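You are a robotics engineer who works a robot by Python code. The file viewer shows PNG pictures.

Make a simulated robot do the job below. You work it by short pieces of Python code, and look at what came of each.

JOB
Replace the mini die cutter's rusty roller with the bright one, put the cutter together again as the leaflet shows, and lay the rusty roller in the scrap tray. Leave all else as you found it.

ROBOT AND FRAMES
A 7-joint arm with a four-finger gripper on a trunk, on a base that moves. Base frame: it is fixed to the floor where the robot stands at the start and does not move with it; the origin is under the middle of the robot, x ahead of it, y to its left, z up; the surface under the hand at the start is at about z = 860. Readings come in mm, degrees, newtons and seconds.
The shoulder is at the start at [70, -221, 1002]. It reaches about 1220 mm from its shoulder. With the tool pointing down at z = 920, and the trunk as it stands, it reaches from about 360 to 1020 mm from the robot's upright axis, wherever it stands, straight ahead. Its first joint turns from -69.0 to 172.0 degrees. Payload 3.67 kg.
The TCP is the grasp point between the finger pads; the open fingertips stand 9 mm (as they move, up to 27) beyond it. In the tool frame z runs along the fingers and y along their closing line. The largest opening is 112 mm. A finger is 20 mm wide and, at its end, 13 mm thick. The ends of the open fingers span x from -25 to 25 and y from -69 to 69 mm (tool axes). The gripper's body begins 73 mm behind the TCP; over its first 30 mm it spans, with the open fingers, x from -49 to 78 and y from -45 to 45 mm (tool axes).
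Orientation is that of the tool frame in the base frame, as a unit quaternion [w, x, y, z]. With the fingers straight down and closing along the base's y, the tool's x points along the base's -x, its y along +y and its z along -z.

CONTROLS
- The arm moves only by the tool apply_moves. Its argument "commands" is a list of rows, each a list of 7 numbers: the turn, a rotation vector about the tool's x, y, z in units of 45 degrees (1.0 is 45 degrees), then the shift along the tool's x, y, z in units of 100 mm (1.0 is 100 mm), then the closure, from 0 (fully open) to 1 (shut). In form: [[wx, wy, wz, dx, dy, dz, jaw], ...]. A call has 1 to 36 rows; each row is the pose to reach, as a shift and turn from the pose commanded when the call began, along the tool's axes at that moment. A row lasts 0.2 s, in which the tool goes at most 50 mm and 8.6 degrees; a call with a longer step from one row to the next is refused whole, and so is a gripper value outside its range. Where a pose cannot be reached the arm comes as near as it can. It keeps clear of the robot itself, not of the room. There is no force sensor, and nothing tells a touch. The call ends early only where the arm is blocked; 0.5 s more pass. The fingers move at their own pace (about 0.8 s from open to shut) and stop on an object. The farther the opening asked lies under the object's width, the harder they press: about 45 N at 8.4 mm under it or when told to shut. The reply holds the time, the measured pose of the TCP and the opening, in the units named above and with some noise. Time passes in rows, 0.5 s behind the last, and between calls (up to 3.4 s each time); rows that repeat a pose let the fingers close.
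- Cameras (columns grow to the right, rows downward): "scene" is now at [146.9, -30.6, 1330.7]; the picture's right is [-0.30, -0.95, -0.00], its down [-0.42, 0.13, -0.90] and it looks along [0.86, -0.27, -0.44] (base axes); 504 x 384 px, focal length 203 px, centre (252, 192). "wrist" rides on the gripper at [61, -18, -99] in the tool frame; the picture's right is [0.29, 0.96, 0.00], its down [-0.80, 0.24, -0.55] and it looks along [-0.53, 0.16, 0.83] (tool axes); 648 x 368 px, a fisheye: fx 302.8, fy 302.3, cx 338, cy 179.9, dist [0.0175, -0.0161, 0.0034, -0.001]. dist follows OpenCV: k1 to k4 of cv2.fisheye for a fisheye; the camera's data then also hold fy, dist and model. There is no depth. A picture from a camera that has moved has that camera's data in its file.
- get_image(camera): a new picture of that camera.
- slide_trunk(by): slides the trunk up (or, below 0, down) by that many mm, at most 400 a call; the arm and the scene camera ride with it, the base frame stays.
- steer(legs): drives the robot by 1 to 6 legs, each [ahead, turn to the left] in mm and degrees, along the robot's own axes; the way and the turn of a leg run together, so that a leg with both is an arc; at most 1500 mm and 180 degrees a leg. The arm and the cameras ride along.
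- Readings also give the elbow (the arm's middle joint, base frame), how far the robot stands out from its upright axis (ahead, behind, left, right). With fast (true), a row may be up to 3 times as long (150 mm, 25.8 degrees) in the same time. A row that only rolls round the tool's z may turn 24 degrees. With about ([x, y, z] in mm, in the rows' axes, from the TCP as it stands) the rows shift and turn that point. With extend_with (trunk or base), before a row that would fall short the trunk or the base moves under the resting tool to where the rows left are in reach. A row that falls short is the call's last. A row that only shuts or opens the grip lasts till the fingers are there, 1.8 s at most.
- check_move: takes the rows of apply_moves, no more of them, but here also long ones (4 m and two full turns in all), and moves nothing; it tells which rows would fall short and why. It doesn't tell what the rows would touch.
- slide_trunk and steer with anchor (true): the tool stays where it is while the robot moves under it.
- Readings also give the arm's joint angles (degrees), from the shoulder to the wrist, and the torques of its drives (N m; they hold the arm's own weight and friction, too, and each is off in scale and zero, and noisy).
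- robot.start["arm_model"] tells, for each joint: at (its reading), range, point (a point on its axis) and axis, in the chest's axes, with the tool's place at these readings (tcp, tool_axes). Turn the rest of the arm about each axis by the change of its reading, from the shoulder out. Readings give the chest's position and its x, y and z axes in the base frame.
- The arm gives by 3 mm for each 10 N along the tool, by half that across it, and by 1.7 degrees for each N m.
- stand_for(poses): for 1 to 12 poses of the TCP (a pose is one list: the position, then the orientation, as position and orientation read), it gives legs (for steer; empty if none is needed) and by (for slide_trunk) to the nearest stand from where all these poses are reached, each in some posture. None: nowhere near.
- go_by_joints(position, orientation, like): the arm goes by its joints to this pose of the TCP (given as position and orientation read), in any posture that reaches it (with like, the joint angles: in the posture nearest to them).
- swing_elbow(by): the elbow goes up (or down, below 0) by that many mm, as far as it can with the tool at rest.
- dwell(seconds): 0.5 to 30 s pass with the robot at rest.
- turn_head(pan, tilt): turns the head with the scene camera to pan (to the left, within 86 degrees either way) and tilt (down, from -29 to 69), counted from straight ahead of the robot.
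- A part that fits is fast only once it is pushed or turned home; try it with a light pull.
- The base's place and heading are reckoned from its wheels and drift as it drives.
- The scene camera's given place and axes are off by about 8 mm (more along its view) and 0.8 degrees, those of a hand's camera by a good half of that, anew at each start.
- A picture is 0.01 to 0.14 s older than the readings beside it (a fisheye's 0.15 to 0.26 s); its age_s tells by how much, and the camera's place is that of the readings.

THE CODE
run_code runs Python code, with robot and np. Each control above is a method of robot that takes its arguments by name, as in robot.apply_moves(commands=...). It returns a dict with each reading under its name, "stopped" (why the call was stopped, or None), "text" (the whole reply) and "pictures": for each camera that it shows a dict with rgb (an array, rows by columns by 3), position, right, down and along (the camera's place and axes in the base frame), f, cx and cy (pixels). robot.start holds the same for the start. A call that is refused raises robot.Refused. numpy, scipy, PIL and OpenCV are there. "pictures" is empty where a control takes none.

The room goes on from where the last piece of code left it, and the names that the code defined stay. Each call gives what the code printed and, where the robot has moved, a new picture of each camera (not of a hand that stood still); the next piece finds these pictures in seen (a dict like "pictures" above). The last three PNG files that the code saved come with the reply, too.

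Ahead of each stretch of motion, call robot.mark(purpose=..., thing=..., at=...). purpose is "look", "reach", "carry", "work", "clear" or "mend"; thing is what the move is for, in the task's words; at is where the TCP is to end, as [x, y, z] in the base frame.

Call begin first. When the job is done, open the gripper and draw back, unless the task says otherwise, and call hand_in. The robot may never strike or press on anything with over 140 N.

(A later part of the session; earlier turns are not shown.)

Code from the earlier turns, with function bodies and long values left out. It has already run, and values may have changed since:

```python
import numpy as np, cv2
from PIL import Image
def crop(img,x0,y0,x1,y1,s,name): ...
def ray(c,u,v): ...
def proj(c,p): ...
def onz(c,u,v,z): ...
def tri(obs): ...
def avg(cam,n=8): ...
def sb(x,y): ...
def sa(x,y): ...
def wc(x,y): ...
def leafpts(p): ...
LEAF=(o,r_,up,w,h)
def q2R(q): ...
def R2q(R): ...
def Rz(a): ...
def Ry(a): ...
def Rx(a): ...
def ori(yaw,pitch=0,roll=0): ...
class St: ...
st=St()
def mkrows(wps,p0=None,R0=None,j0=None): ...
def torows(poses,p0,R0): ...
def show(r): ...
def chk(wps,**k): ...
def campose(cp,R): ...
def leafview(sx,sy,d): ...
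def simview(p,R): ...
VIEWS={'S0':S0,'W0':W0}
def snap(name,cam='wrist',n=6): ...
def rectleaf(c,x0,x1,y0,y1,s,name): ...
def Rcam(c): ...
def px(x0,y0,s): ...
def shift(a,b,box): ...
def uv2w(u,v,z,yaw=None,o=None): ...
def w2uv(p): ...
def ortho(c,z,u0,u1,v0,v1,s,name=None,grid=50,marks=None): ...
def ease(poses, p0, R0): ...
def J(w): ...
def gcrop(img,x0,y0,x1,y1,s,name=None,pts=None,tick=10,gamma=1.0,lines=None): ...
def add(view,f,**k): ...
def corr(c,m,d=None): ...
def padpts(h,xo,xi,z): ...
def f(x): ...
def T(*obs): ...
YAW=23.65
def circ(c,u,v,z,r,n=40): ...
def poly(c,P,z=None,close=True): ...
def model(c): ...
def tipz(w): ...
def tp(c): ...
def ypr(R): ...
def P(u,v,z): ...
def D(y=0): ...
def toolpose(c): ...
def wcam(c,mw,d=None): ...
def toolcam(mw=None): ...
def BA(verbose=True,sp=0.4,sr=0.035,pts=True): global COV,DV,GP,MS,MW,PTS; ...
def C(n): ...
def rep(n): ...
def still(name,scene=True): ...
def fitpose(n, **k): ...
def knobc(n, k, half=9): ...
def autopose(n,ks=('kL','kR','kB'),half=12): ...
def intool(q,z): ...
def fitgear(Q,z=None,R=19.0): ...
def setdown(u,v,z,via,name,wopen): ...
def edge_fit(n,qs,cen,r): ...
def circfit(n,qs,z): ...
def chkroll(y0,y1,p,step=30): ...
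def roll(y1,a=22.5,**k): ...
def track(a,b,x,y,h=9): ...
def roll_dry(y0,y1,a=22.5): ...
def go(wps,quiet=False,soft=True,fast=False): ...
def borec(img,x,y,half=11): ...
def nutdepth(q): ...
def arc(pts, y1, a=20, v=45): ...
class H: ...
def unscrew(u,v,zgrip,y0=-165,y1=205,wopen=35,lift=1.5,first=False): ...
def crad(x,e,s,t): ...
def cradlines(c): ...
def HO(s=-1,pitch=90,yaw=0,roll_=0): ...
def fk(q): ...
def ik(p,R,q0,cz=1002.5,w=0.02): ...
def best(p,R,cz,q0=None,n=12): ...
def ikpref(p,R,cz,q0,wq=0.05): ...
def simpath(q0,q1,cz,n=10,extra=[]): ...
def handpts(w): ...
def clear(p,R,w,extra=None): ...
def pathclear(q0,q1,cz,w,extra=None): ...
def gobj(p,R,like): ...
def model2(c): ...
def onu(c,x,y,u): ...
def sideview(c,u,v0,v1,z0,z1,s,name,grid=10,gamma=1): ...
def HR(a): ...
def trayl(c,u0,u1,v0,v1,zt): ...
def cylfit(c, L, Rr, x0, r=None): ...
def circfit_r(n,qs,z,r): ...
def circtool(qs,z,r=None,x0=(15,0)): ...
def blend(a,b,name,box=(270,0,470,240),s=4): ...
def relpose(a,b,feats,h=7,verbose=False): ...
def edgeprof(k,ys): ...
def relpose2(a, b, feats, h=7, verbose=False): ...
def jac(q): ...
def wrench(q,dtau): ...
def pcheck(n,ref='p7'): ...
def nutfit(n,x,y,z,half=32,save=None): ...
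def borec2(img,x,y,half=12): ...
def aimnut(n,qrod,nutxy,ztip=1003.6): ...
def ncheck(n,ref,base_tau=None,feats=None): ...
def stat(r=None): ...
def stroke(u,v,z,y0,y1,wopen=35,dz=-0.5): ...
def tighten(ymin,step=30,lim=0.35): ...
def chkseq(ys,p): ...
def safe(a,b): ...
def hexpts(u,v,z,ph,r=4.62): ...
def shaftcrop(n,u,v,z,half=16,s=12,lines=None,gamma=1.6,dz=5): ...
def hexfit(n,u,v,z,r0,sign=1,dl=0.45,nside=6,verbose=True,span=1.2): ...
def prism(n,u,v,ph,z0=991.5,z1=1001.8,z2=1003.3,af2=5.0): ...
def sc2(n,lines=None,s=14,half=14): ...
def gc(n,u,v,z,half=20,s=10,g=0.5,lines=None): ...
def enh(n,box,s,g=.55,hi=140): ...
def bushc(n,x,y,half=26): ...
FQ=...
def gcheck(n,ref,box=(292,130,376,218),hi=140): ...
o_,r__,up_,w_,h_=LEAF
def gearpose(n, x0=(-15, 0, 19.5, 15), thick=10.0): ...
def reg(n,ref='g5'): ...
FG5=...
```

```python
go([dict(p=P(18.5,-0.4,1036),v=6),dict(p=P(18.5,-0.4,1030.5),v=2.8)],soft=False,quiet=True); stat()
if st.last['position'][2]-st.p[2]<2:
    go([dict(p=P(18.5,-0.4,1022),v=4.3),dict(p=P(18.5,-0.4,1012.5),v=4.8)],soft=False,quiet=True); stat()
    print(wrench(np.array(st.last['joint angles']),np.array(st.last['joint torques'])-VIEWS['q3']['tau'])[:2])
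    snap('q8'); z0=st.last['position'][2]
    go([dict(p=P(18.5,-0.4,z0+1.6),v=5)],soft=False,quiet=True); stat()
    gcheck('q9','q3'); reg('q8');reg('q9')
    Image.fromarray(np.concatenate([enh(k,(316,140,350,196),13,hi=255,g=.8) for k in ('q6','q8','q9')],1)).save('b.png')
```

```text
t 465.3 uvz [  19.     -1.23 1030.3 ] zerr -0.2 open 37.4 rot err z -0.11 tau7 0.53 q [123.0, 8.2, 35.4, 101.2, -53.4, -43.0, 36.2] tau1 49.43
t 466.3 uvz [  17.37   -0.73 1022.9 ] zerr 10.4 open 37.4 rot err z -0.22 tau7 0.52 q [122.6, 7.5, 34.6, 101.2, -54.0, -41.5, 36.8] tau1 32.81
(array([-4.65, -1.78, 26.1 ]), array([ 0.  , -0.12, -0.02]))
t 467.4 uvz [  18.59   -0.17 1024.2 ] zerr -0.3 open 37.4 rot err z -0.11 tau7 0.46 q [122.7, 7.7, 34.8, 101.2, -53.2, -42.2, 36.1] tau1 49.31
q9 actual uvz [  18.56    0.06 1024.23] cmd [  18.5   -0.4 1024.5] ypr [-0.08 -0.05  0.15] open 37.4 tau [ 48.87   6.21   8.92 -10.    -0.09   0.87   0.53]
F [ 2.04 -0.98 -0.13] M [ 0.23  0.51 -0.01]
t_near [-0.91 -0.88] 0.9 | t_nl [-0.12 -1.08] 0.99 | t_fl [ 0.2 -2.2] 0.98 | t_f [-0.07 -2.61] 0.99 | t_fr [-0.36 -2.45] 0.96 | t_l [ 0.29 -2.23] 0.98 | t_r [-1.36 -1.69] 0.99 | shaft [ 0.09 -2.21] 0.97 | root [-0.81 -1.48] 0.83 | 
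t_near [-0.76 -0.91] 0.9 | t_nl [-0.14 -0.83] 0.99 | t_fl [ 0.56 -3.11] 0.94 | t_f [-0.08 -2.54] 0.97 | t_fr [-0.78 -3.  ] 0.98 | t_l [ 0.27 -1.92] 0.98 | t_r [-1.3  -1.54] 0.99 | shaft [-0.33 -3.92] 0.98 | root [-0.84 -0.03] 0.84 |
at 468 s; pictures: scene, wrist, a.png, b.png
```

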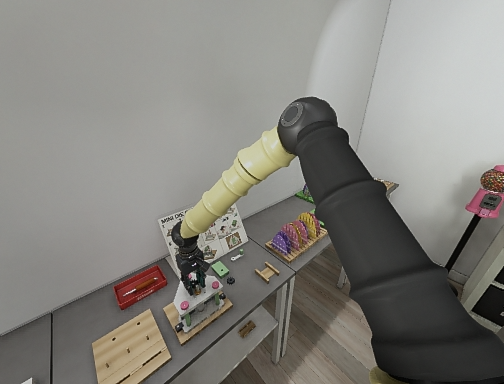

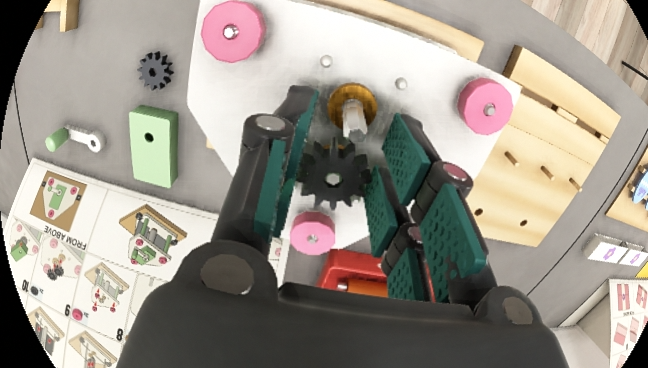

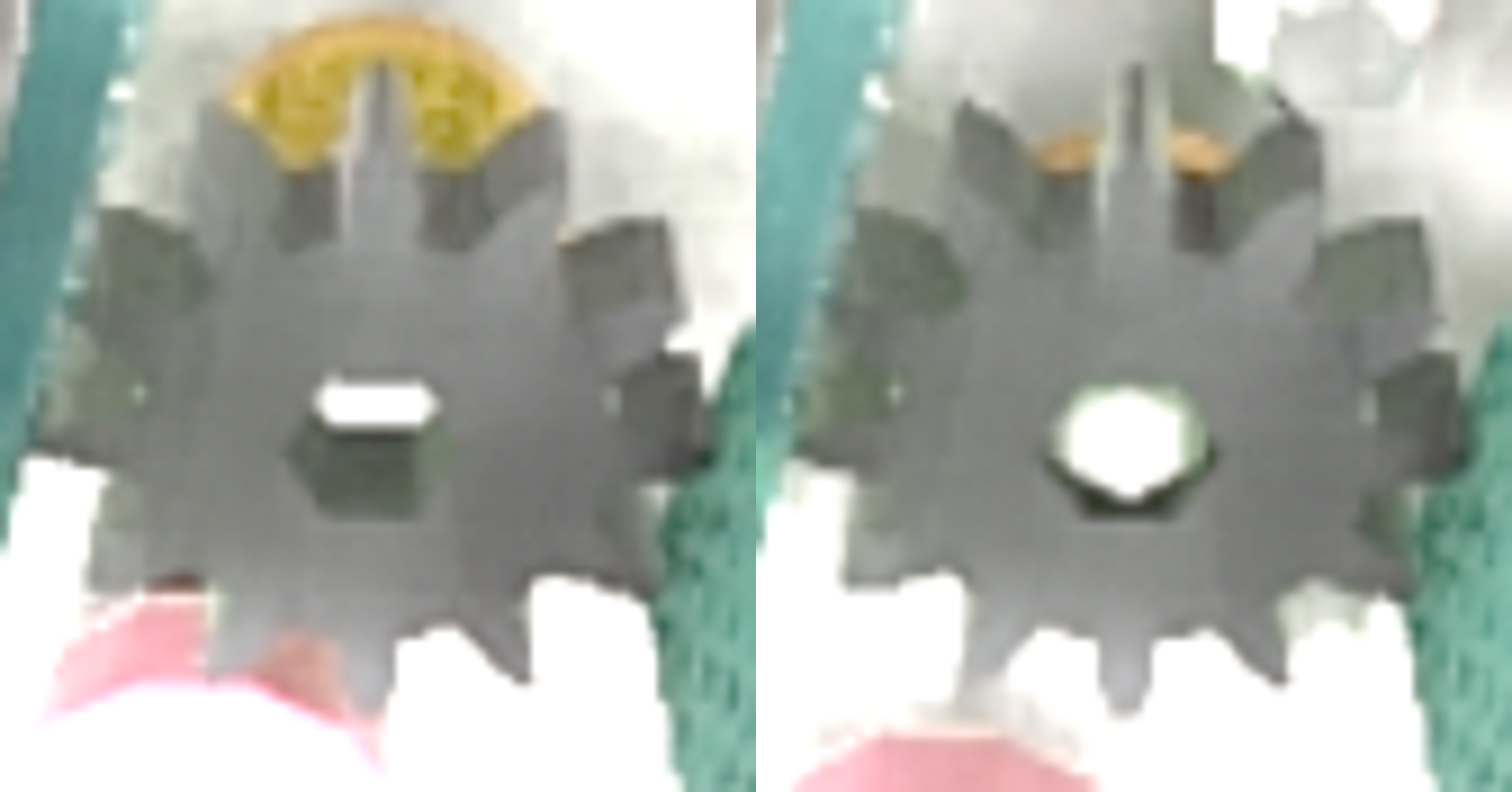

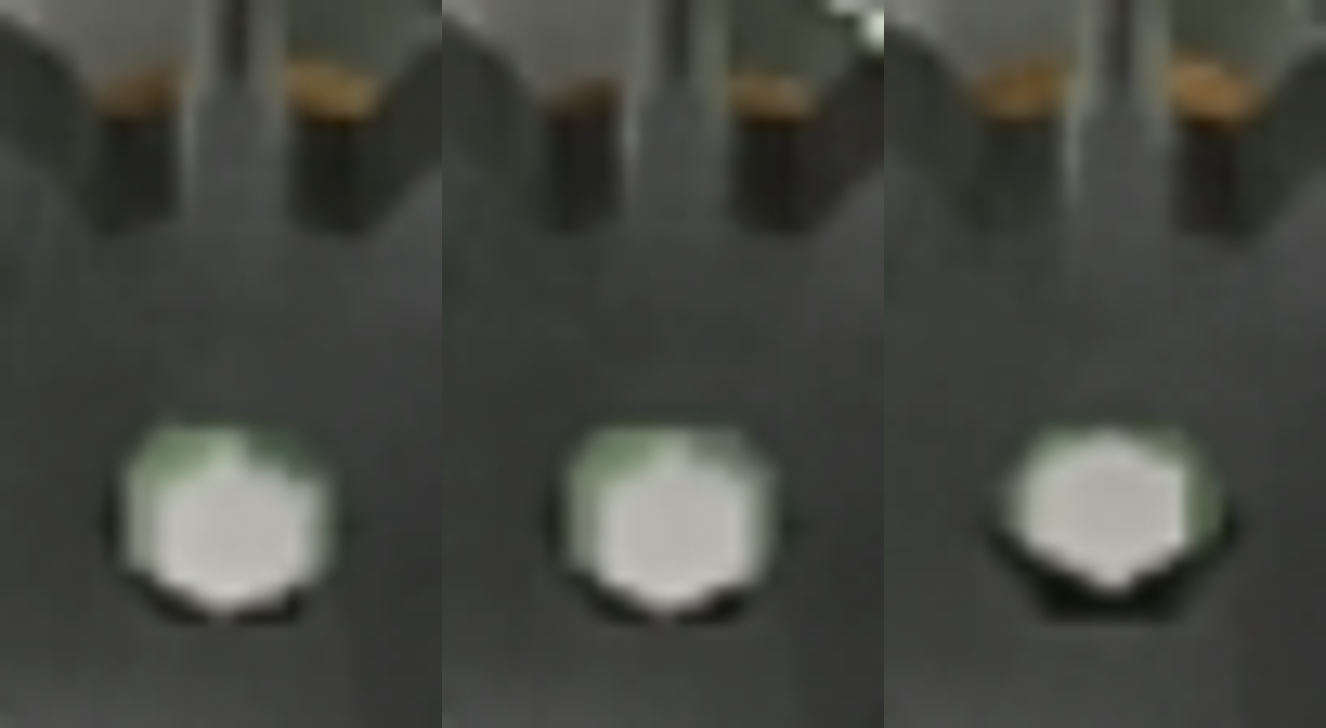

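```python
go([dict(p=P(18.4,-0.4,1020.5),v=4)],soft=False,quiet=True); stat()
robot.mark(purpose='clear',thing='rear gear',at=[float(x) for x in P(18.4,-0.4,1058)])
go([dict(p=P(18.4,-0.4,1022),j=J(52),jnow=True,n=2),dict(p=P(18.4,-0.4,1062),v=22)],quiet=True)
still('q10'); rep('q10')
Image.fromarray(np.concatenate([enh(k,(295,70,385,180),8,hi=255,g=.7) for k in ('g4','q10')],1)).save('a.png')
relpose2('g4','q10',FQ)
```

```text
t 468.4 uvz [  18.94   -0.87 1023.  ] zerr 2.5 open 37.4 rot err z -0.22 tau7 0.47 q [122.6, 7.5, 34.7, 101.1, -53.3, -42.0, 36.2] tau1 46.02
q10 actual uvz [  19.19    0.96 1062.4 ] cmd [  18.4   -0.4 1062. ] ypr [-0.19  0.12  0.16] open 52.4 tau [ 47.53   5.31   9.12 -10.86  -0.1    0.87   0.56]
g4 -> q10 n 11 dpos uvz [0.37 0.58 0.41] rot uvz [ 0.11 -0.08 -0.1 ] med 0.06
at 471 s; pictures: scene, wrist, a.png
```

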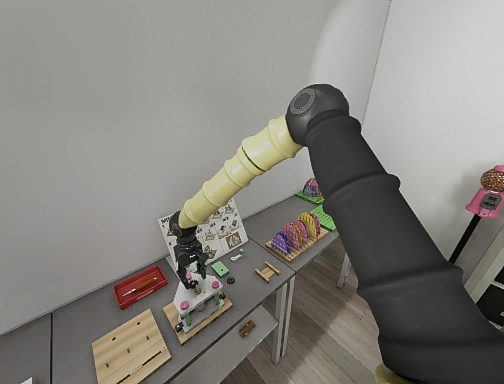

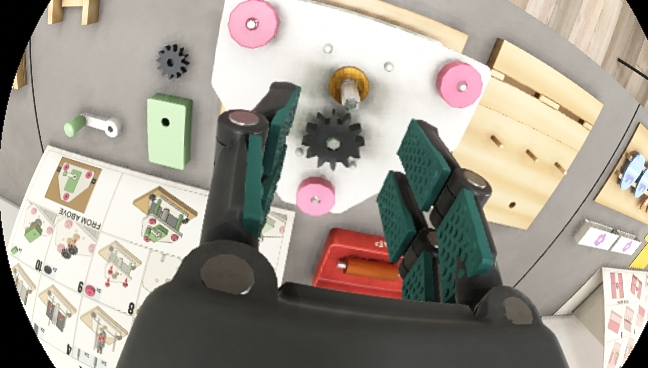

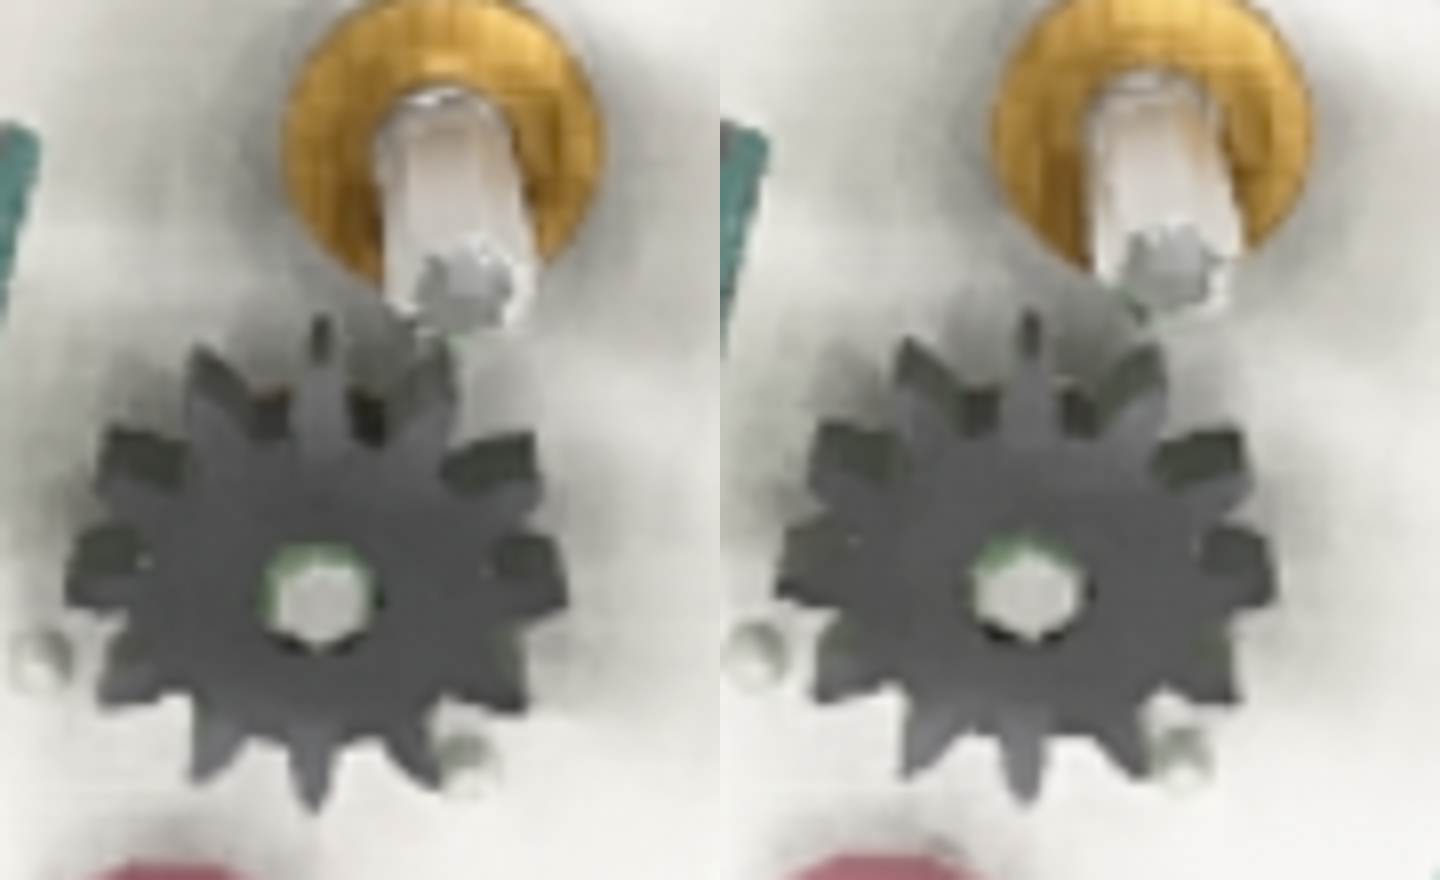

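```python
Image.fromarray(np.concatenate([enh(k,(315,35,400,120),9,hi=255,g=1.3) for k in ('g4','q10')],1)).save('a.png')
Image.fromarray(np.concatenate([enh(k,(315,35,400,120),9,hi=255,g=1.3) for k in ('g6','q2')],1)).save('b.png')
for a,b in (('g4','q10'),('g6','q2')):
    for nm,(x,y,h) in dict(studR=(328,49,6),studL=(389,67,6),bushtop=(349,72,7),bushL=(364,88,6),bushR=(333,88,6),shaft=(352,105,7),nutR=(252,24,7),nutL=(462,87,7),corner=(212,86,7),corner2=(488,68,7)).items():
        try: q,cc=track(VIEWS[a]['rgb'],VIEWS[b]['rgb'],x,y,h); print(nm,np.round(q-[x,y],2),round(cc,2),end=' | ')
        except Exception: print(nm,'fail',end=' | ')
    print()
```

```text
studR [-0.86 -0.44] 0.84 | studL [-1.04 -0.69] 0.93 | bushtop [-2.36 -1.9 ] 0.85 | bushL [-1.69 -1.01] 0.88 | bushR [-1.76 -2.46] 0.95 | shaft [-1.68 -3.03] 0.93 | nutR [-1.19 -0.94] 0.97 | nutL [-1.43 -1.65] 0.9 | corner [-0.91 -0.93] 1.0 | corner2 [-1.02 -0.8 ] 0.99 | 
studR [-1.19  1.1 ] 0.91 | studL [-1.5   0.72] 0.86 | bushtop [-1.74 -0.68] 0.84 | bushL [-1.7 -0.7] 0.84 | bushR [-2.16  0.66] 0.76 | shaft [-2.29 -1.37] 0.92 | nutR [-0.89  0.5 ] 0.94 | nutL [-2.12 -0.29] 0.96 | corner [-0.54  0.57] 0.99 | corner2 [-2.1   0.33] 0.98 |
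at 471 s; pictures: a.png, b.png
```

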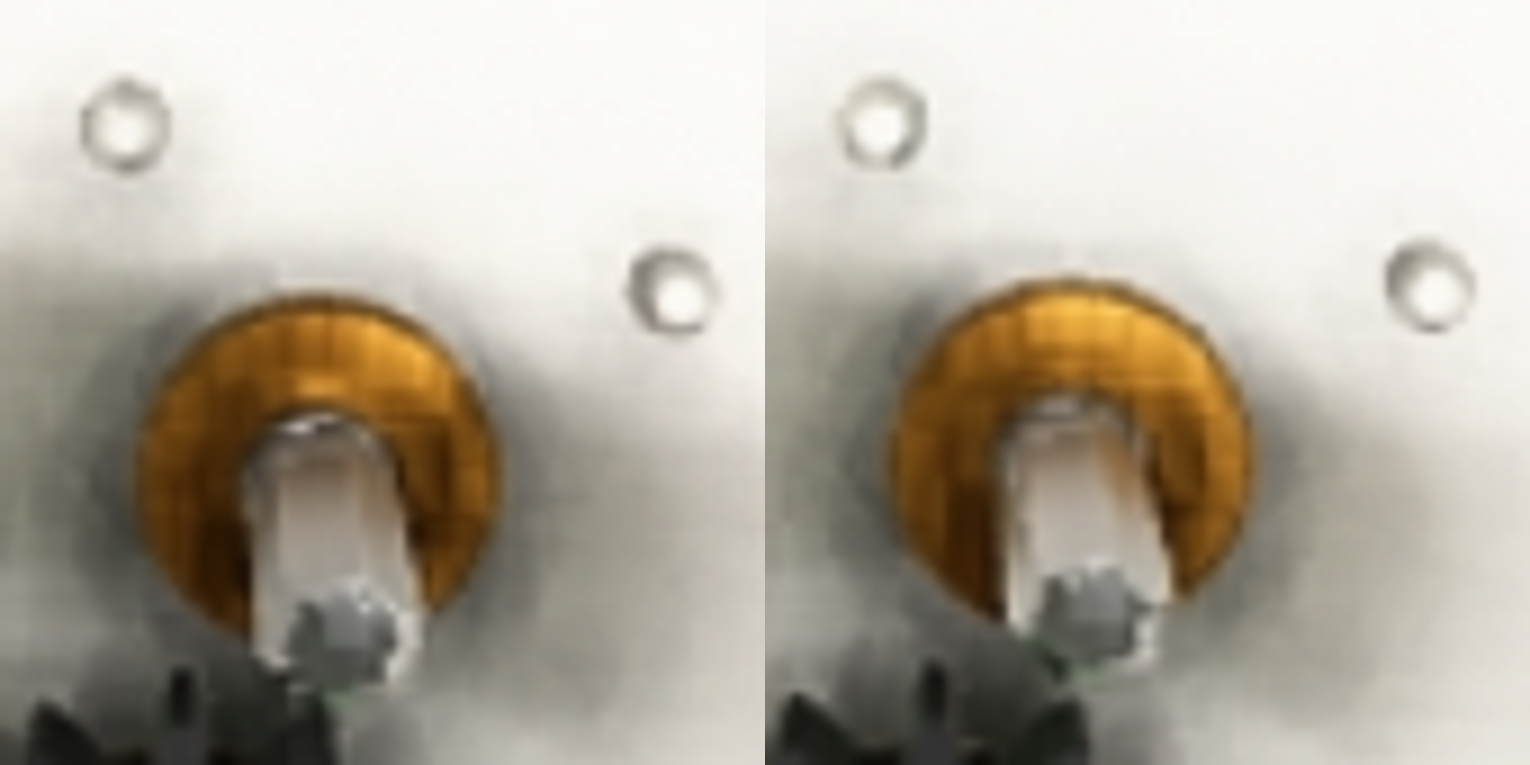

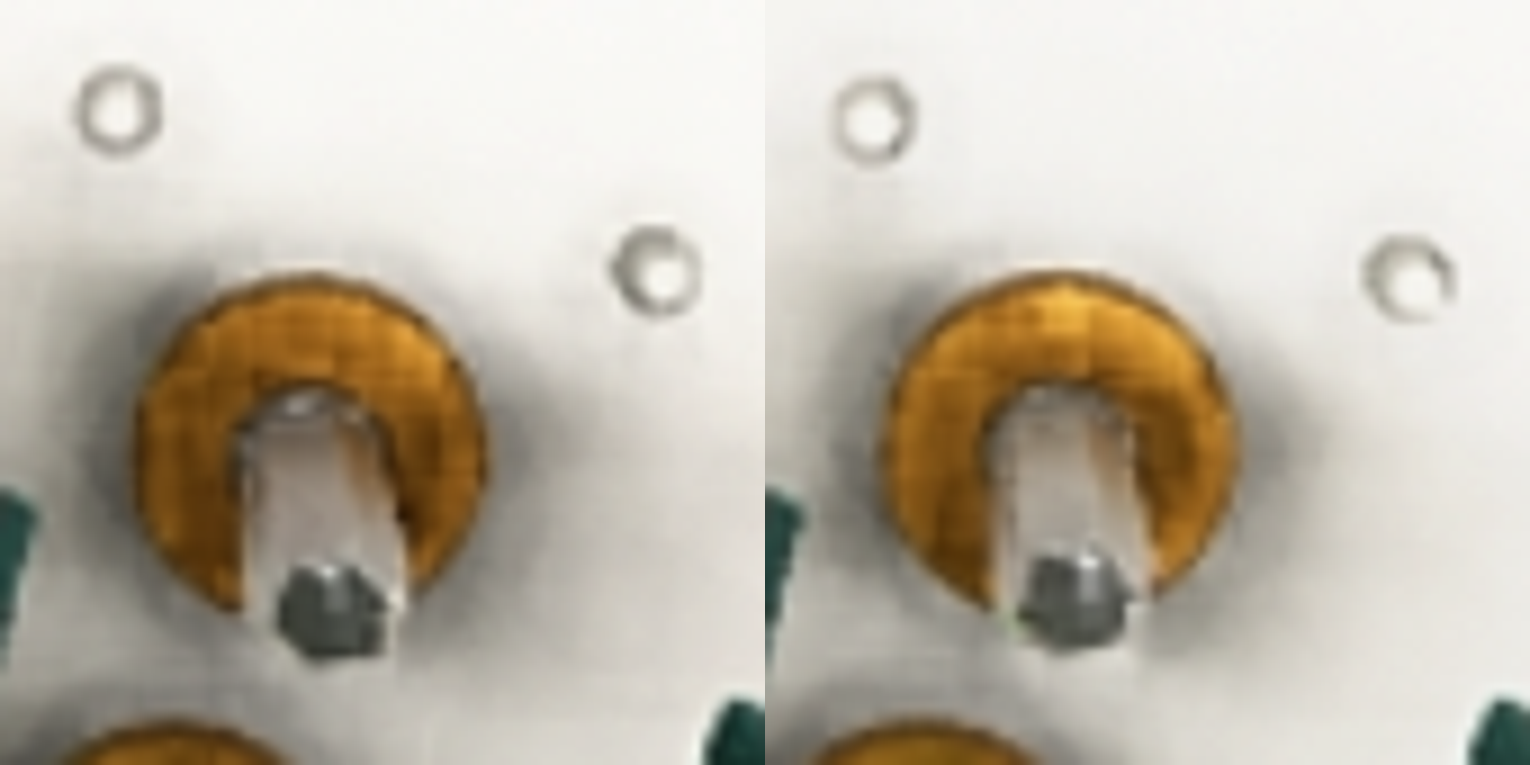

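```python
robot.mark(purpose='reach',thing='front gear',at=[float(x) for x in P(32,-178.3,888.6)])
go([dict(p=P(28,-140,1050),v=44),dict(p=P(32,-178,985),v=40),dict(p=P(32,-178.3,925),v=35)])
still('q11'); rep('q11')
x=hexfit('q11',47,-178,870.3,4.3,sign=-1,span=2.5)
gcrop(VIEWS['q11']['rgb'],270,70,430,230,6,'a.png',lines=[proj(C('q11'),hexpts(*x[:2],870.3,x[3],x[2]/.866))],gamma=.7)
```

```text
t 473.0 pos [ 800.8 -149.5  925.3] err [-0.14  0.29  0.3 ] rot err [ 0.14 -0.09 -0.22] open 52.4 stopped None
   q [112.2, 18.2, 29.9, 90.2, -57.7, -41.7, 21.8] tau [52.58, 1.64, 8.67, -10.05, 0.01, 0.81, 0.51] chest z 1333.1
q11 actual uvz [  32.19 -178.19  925.02] cmd [  32.  -178.3  925. ] ypr [-0.16  0.17  0.07] open 52.4 tau [53.62  0.48  9.33 -9.38 -0.07  0.84  0.54]
q11 centre [  46.26 -177.04] AF 8.36 vertex phase 29.4 score 4.7
at 474 s; pictures: scene, wrist, a.png
```

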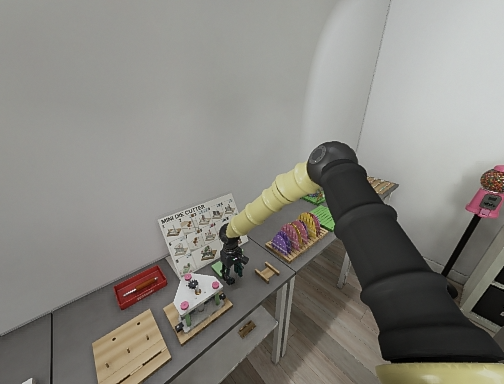

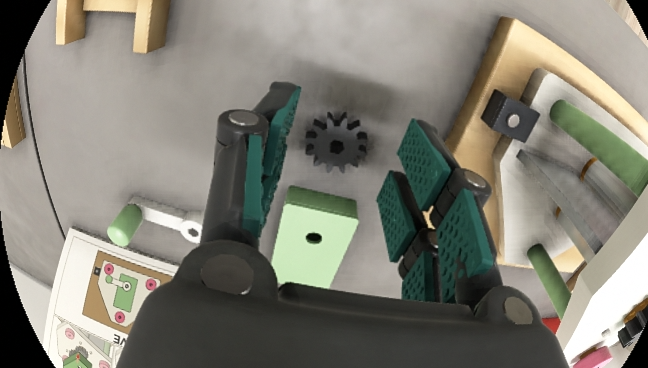

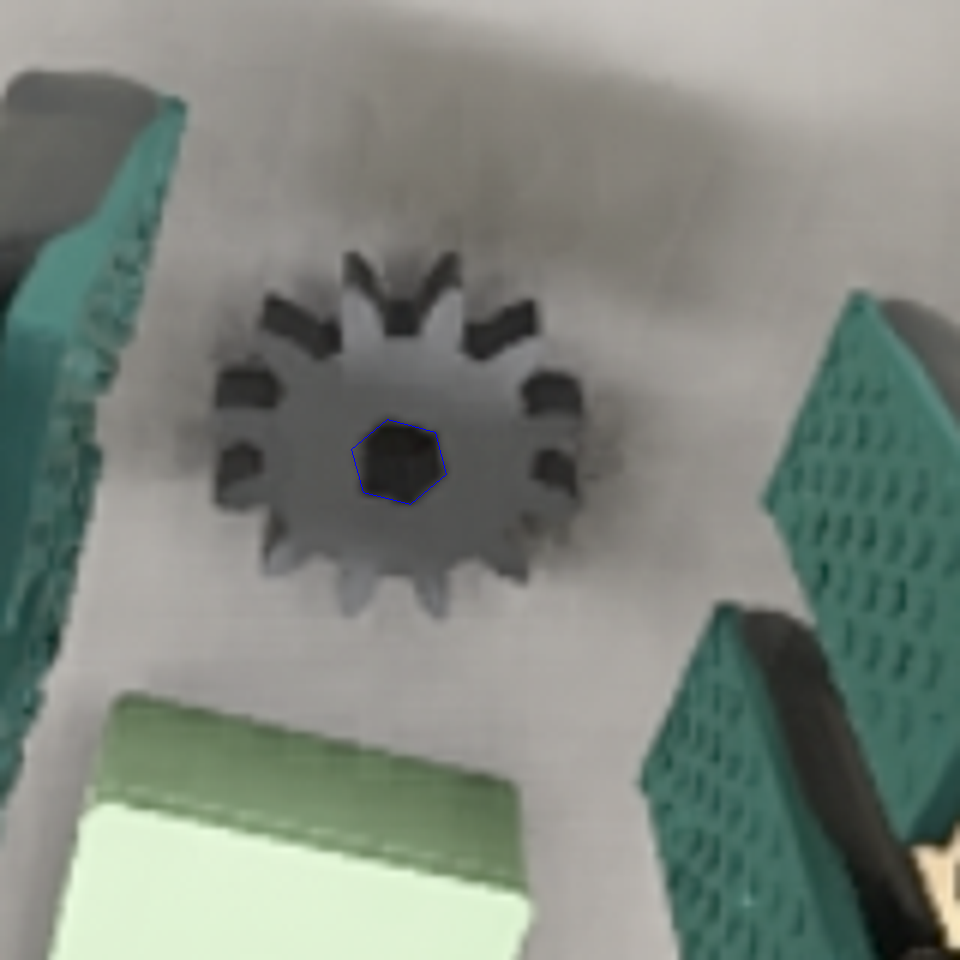

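```python
go([dict(p=P(31.4,-177.2,900),v=25),dict(p=P(31.4,-177.2,888.4),v=10),dict(j=J(30),jnow=True,n=2)])
snap('q12')
robot.mark(purpose='carry',thing='front gear',at=[float(x) for x in P(-15.2,0,1020.7)])
go([dict(p=P(31.4,-177.2,925),v=25),dict(p=P(20,-150,1058),v=45),dict(p=P(-15.2,0,1066),v=40)])
still('q13'); rep('q13'); rep('g2')
Image.fromarray(np.concatenate([enh(k,(292,110,376,218),9,hi=200,g=.6) for k in ('g2','q13')],1)).save('a.png')
Image.fromarray(VIEWS['q13']['rgb']).resize((1296,736),Image.BICUBIC).save('b.png')
```

```text
t 475.4 pos [ 800.4 -149.6  888.6] err [ 0.45 -0.58  0.2 ] rot err [ 0.14 -0.09 -0.22] open 38.4 stopped None
   q [109.4, 17.0, 28.7, 88.8, -58.0, -39.2, 22.1] tau [52.92, 0.92, 8.13, -8.67, -0.01, 0.76, 0.6] chest z 1333.1
t 478.0 pos [ 685.8   -4.2 1066. ] err [-0.38  1.2   0.  ] rot err [ 0.14 -0.09 -0.22] open 38.4 stopped None
   q [127.7, 10.2, 35.5, 107.1, -53.4, -42.8, 37.8] tau [45.48, 5.77, 8.2, -10.81, 0.0, 0.81, 0.52] chest z 1333.0
q13 actual uvz [ -15.08    1.12 1065.95] cmd [ -15.2   -0.  1066. ] ypr [-0.16  0.03  0.21] open 38.4 tau [ 46.29   5.35   8.37 -10.7   -0.09   0.89   0.45]
g2 actual uvz [ -15.95   -0.77 1066.31] cmd [ -15.2   -0.  1066. ] ypr [-0.06  0.07  0.08] open 38.7 tau [ 35.03  10.49   1.91 -18.5   -0.1    0.94   0.53]
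at 479 s; pictures: scene, wrist, a.png, b.png
```

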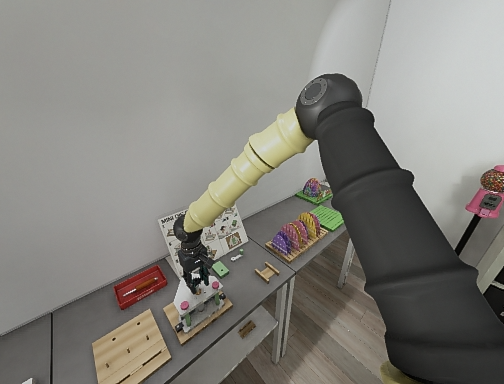

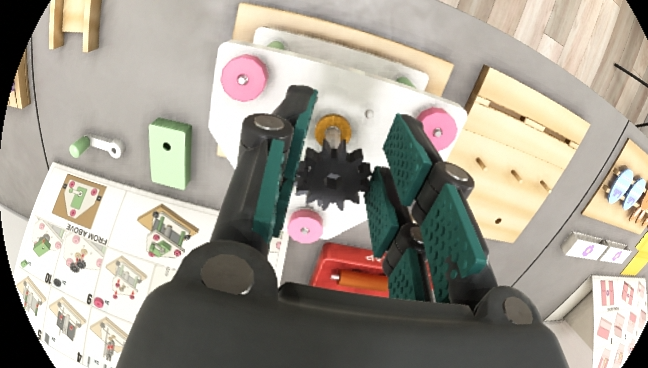

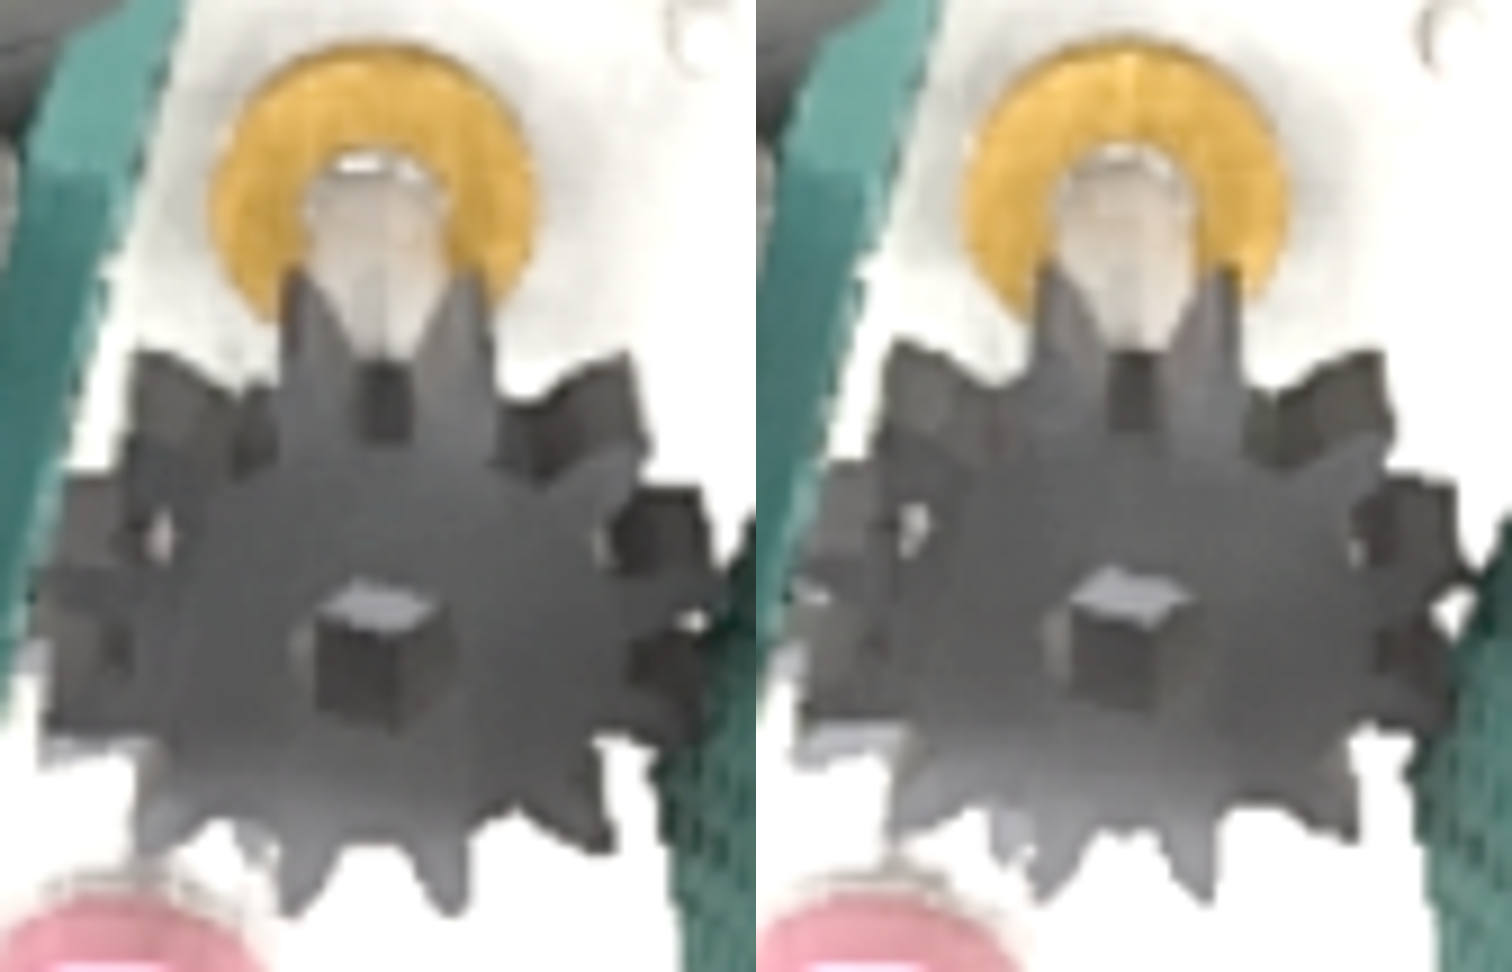

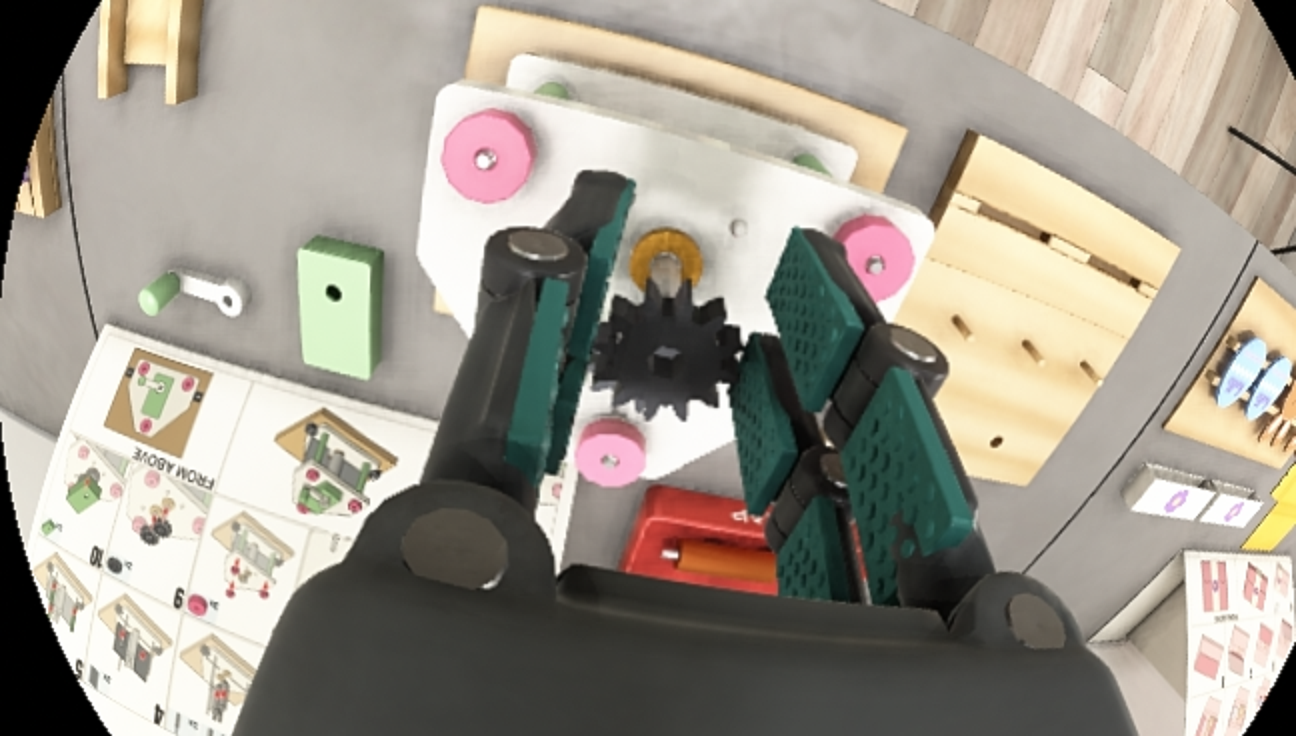

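```python
for n,zg,qb in (('g2',17.5,(333.6,182.2)),('q13',18.7,(333.2,180.9))):
    p,R=C(n)['tp']; Q=bushc(n,333,133); Q=Q[Q[:,1]<138]
    print(n,'bush',circtool(Q,p[2]-988.8,x0=(-15,0)),'gear',intool(qb,zg))
FF=[(243,79,('z',1002)),(437,132,('z',1002)),(166,146,('z',877)),(114,150,('z',870)),(77,148,('z',900)),(498,221,('z',875)),(482,163,('z',885)),(333,120,('z',991)),(184,186,('z',877)),(223,44,('z',988)),(463,110,('z',988)),(369,114,('z',990)),(240,6,('z',878)),(452,65,('z',878)),(305,230,('z',1002))]
relpose2('g2','q13',FF)
```

```text
g2 bush (array([-14.95,  -0.62,  12.16]), np.float64(0.41)) gear [-14.44  -0.01  17.5 ]
q13 bush (array([-14.74,  -1.05,  12.2 ]), np.float64(0.35)) gear [-14.54  -0.2   18.7 ]
g2 -> q13 n 11 dpos uvz [-0.26 -0.04  0.77] rot uvz [ 0.17  0.1  -0.1 ] med 0.07
at 479 s; pictures: none, as the robot has not moved
```

```python
go([dict(p=P(-15.2,-0.35,1055.5),v=6)],quiet=True)
still('q14'); DV['q14']=relpose2('q13','q14',FF); rep('q14')
pu=w2uv(C('q14')['tp'][0]); du,dv=np.clip([-15.2-pu[0],0.3-pu[1]],-.8,.8); print(du,dv)
robot.mark(purpose='work',thing='front gear',at=[float(x) for x in P(-15.2,0,1021)])
UG,VG=-15.2+0.7*du,-0.35+0.7*dv
go([dict(p=P(UG,VG,1046.5),v=2.3)],soft=False,quiet=True); stat()
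gcheck('q15','q14',hi=200)
```

```text
q13 -> q14 n 11 dpos uvz [ -0.11  -0.95 -10.53] rot uvz [-0.03 -0.02  0.  ] med 0.08
q14 actual uvz [ -15.18    0.17 1055.42] cmd [ -15.2    -0.35 1055.5 ] ypr [-0.15  0.05  0.18] open 38.4 tau [ 46.25   5.82   8.85 -10.39   0.     0.74   0.51]
-0.018306893023428472 0.12500943743534892
t 481.0 uvz [ -15.13    0.84 1045.6 ] zerr -0.9 open 38.4 rot err z -0.22 tau7 0.5 q [126.5, 9.3, 34.4, 106.8, -54.0, -41.0, 38.3] tau1 46.58
q15 actual uvz [ -15.13    0.73 1045.82] cmd [ -15.21   -0.26 1046.5 ] ypr [-0.16  0.15  0.23] open 38.4 tau [46.37  5.96  8.88 -9.73 -0.09  0.86  0.47]
F [ 2.11  0.05 -0.21] M [-0.02  0.62 -0.04]
at 481 s; pictures: scene, wrist, a.png
```

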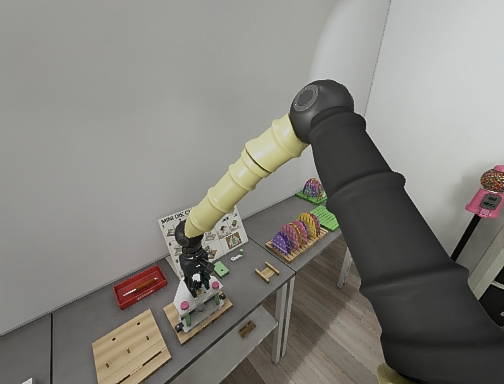

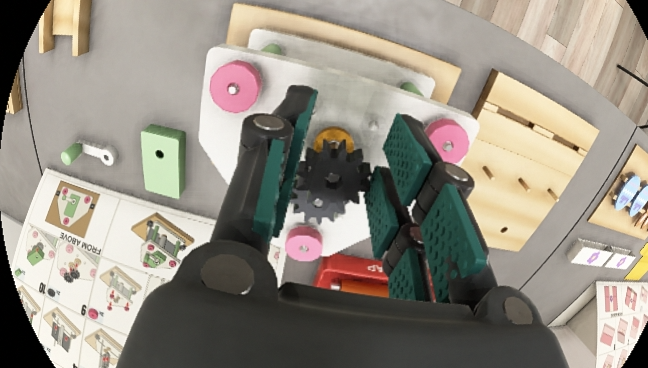

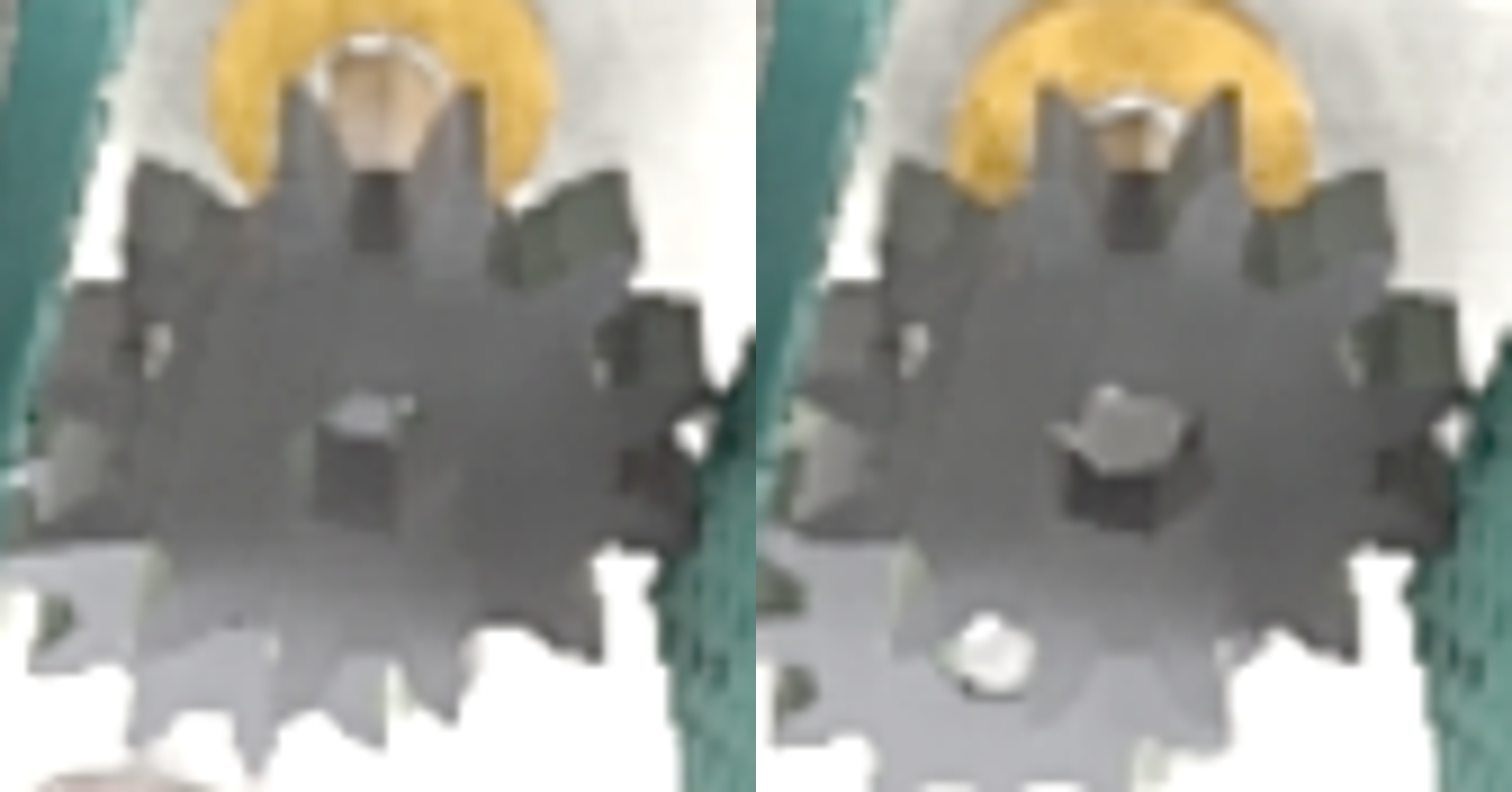

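```python
go([dict(p=P(-14.9,-0.4,1033),v=5),dict(p=P(-14.9,-0.4,1026.5),v=2.2)],soft=False,quiet=True); stat()
if st.last['position'][2]-st.p[2]<2:
    go([dict(p=P(-14.9,-0.4,1017.5),v=3)],soft=False,quiet=True); stat()
gcheck('q16','q14',hi=200); rep('g1')
Image.fromarray(np.concatenate([enh(k,(282,130,382,250),7.5,hi=200,g=.7) for k in ('g1','q16')],1)).save('b.png')
```

```text
t 482.9 uvz [ -15.24   -0.64 1026.2 ] zerr -0.3 open 38.4 rot err z -0.22 tau7 0.61 q [124.9, 8.7, 33.8, 106.3, -55.2, -39.8, 39.0] tau1 48.08
t 483.7 uvz [ -14.37   -0.15 1021.8 ] zerr 4.3 open 38.4 rot err z -0.11 tau7 0.55 q [124.7, 8.2, 33.3, 106.3, -55.6, -38.9, 39.5] tau1 40.24
q16 actual uvz [ -14.47    0.04 1021.79] cmd [ -14.9   -0.4 1017.5] ypr [-0.21  0.37 -0.06] open 38.4 tau [40.65  3.86  6.1  -7.77  0.17  0.94  0.5 ]
F [ 1.5  -0.49  9.49] M [-0.15  0.35 -0.  ]
g1 actual uvz [ -15.29   -1.32 1019.38] cmd [ -15.2   -0.  1020.7] ypr [-0.01  0.13  0.11] open 38.7 tau [ 36.12   9.67   1.68 -17.79  -0.12   0.92   0.54]
at 484 s; pictures: scene, wrist, a.png, b.png
```

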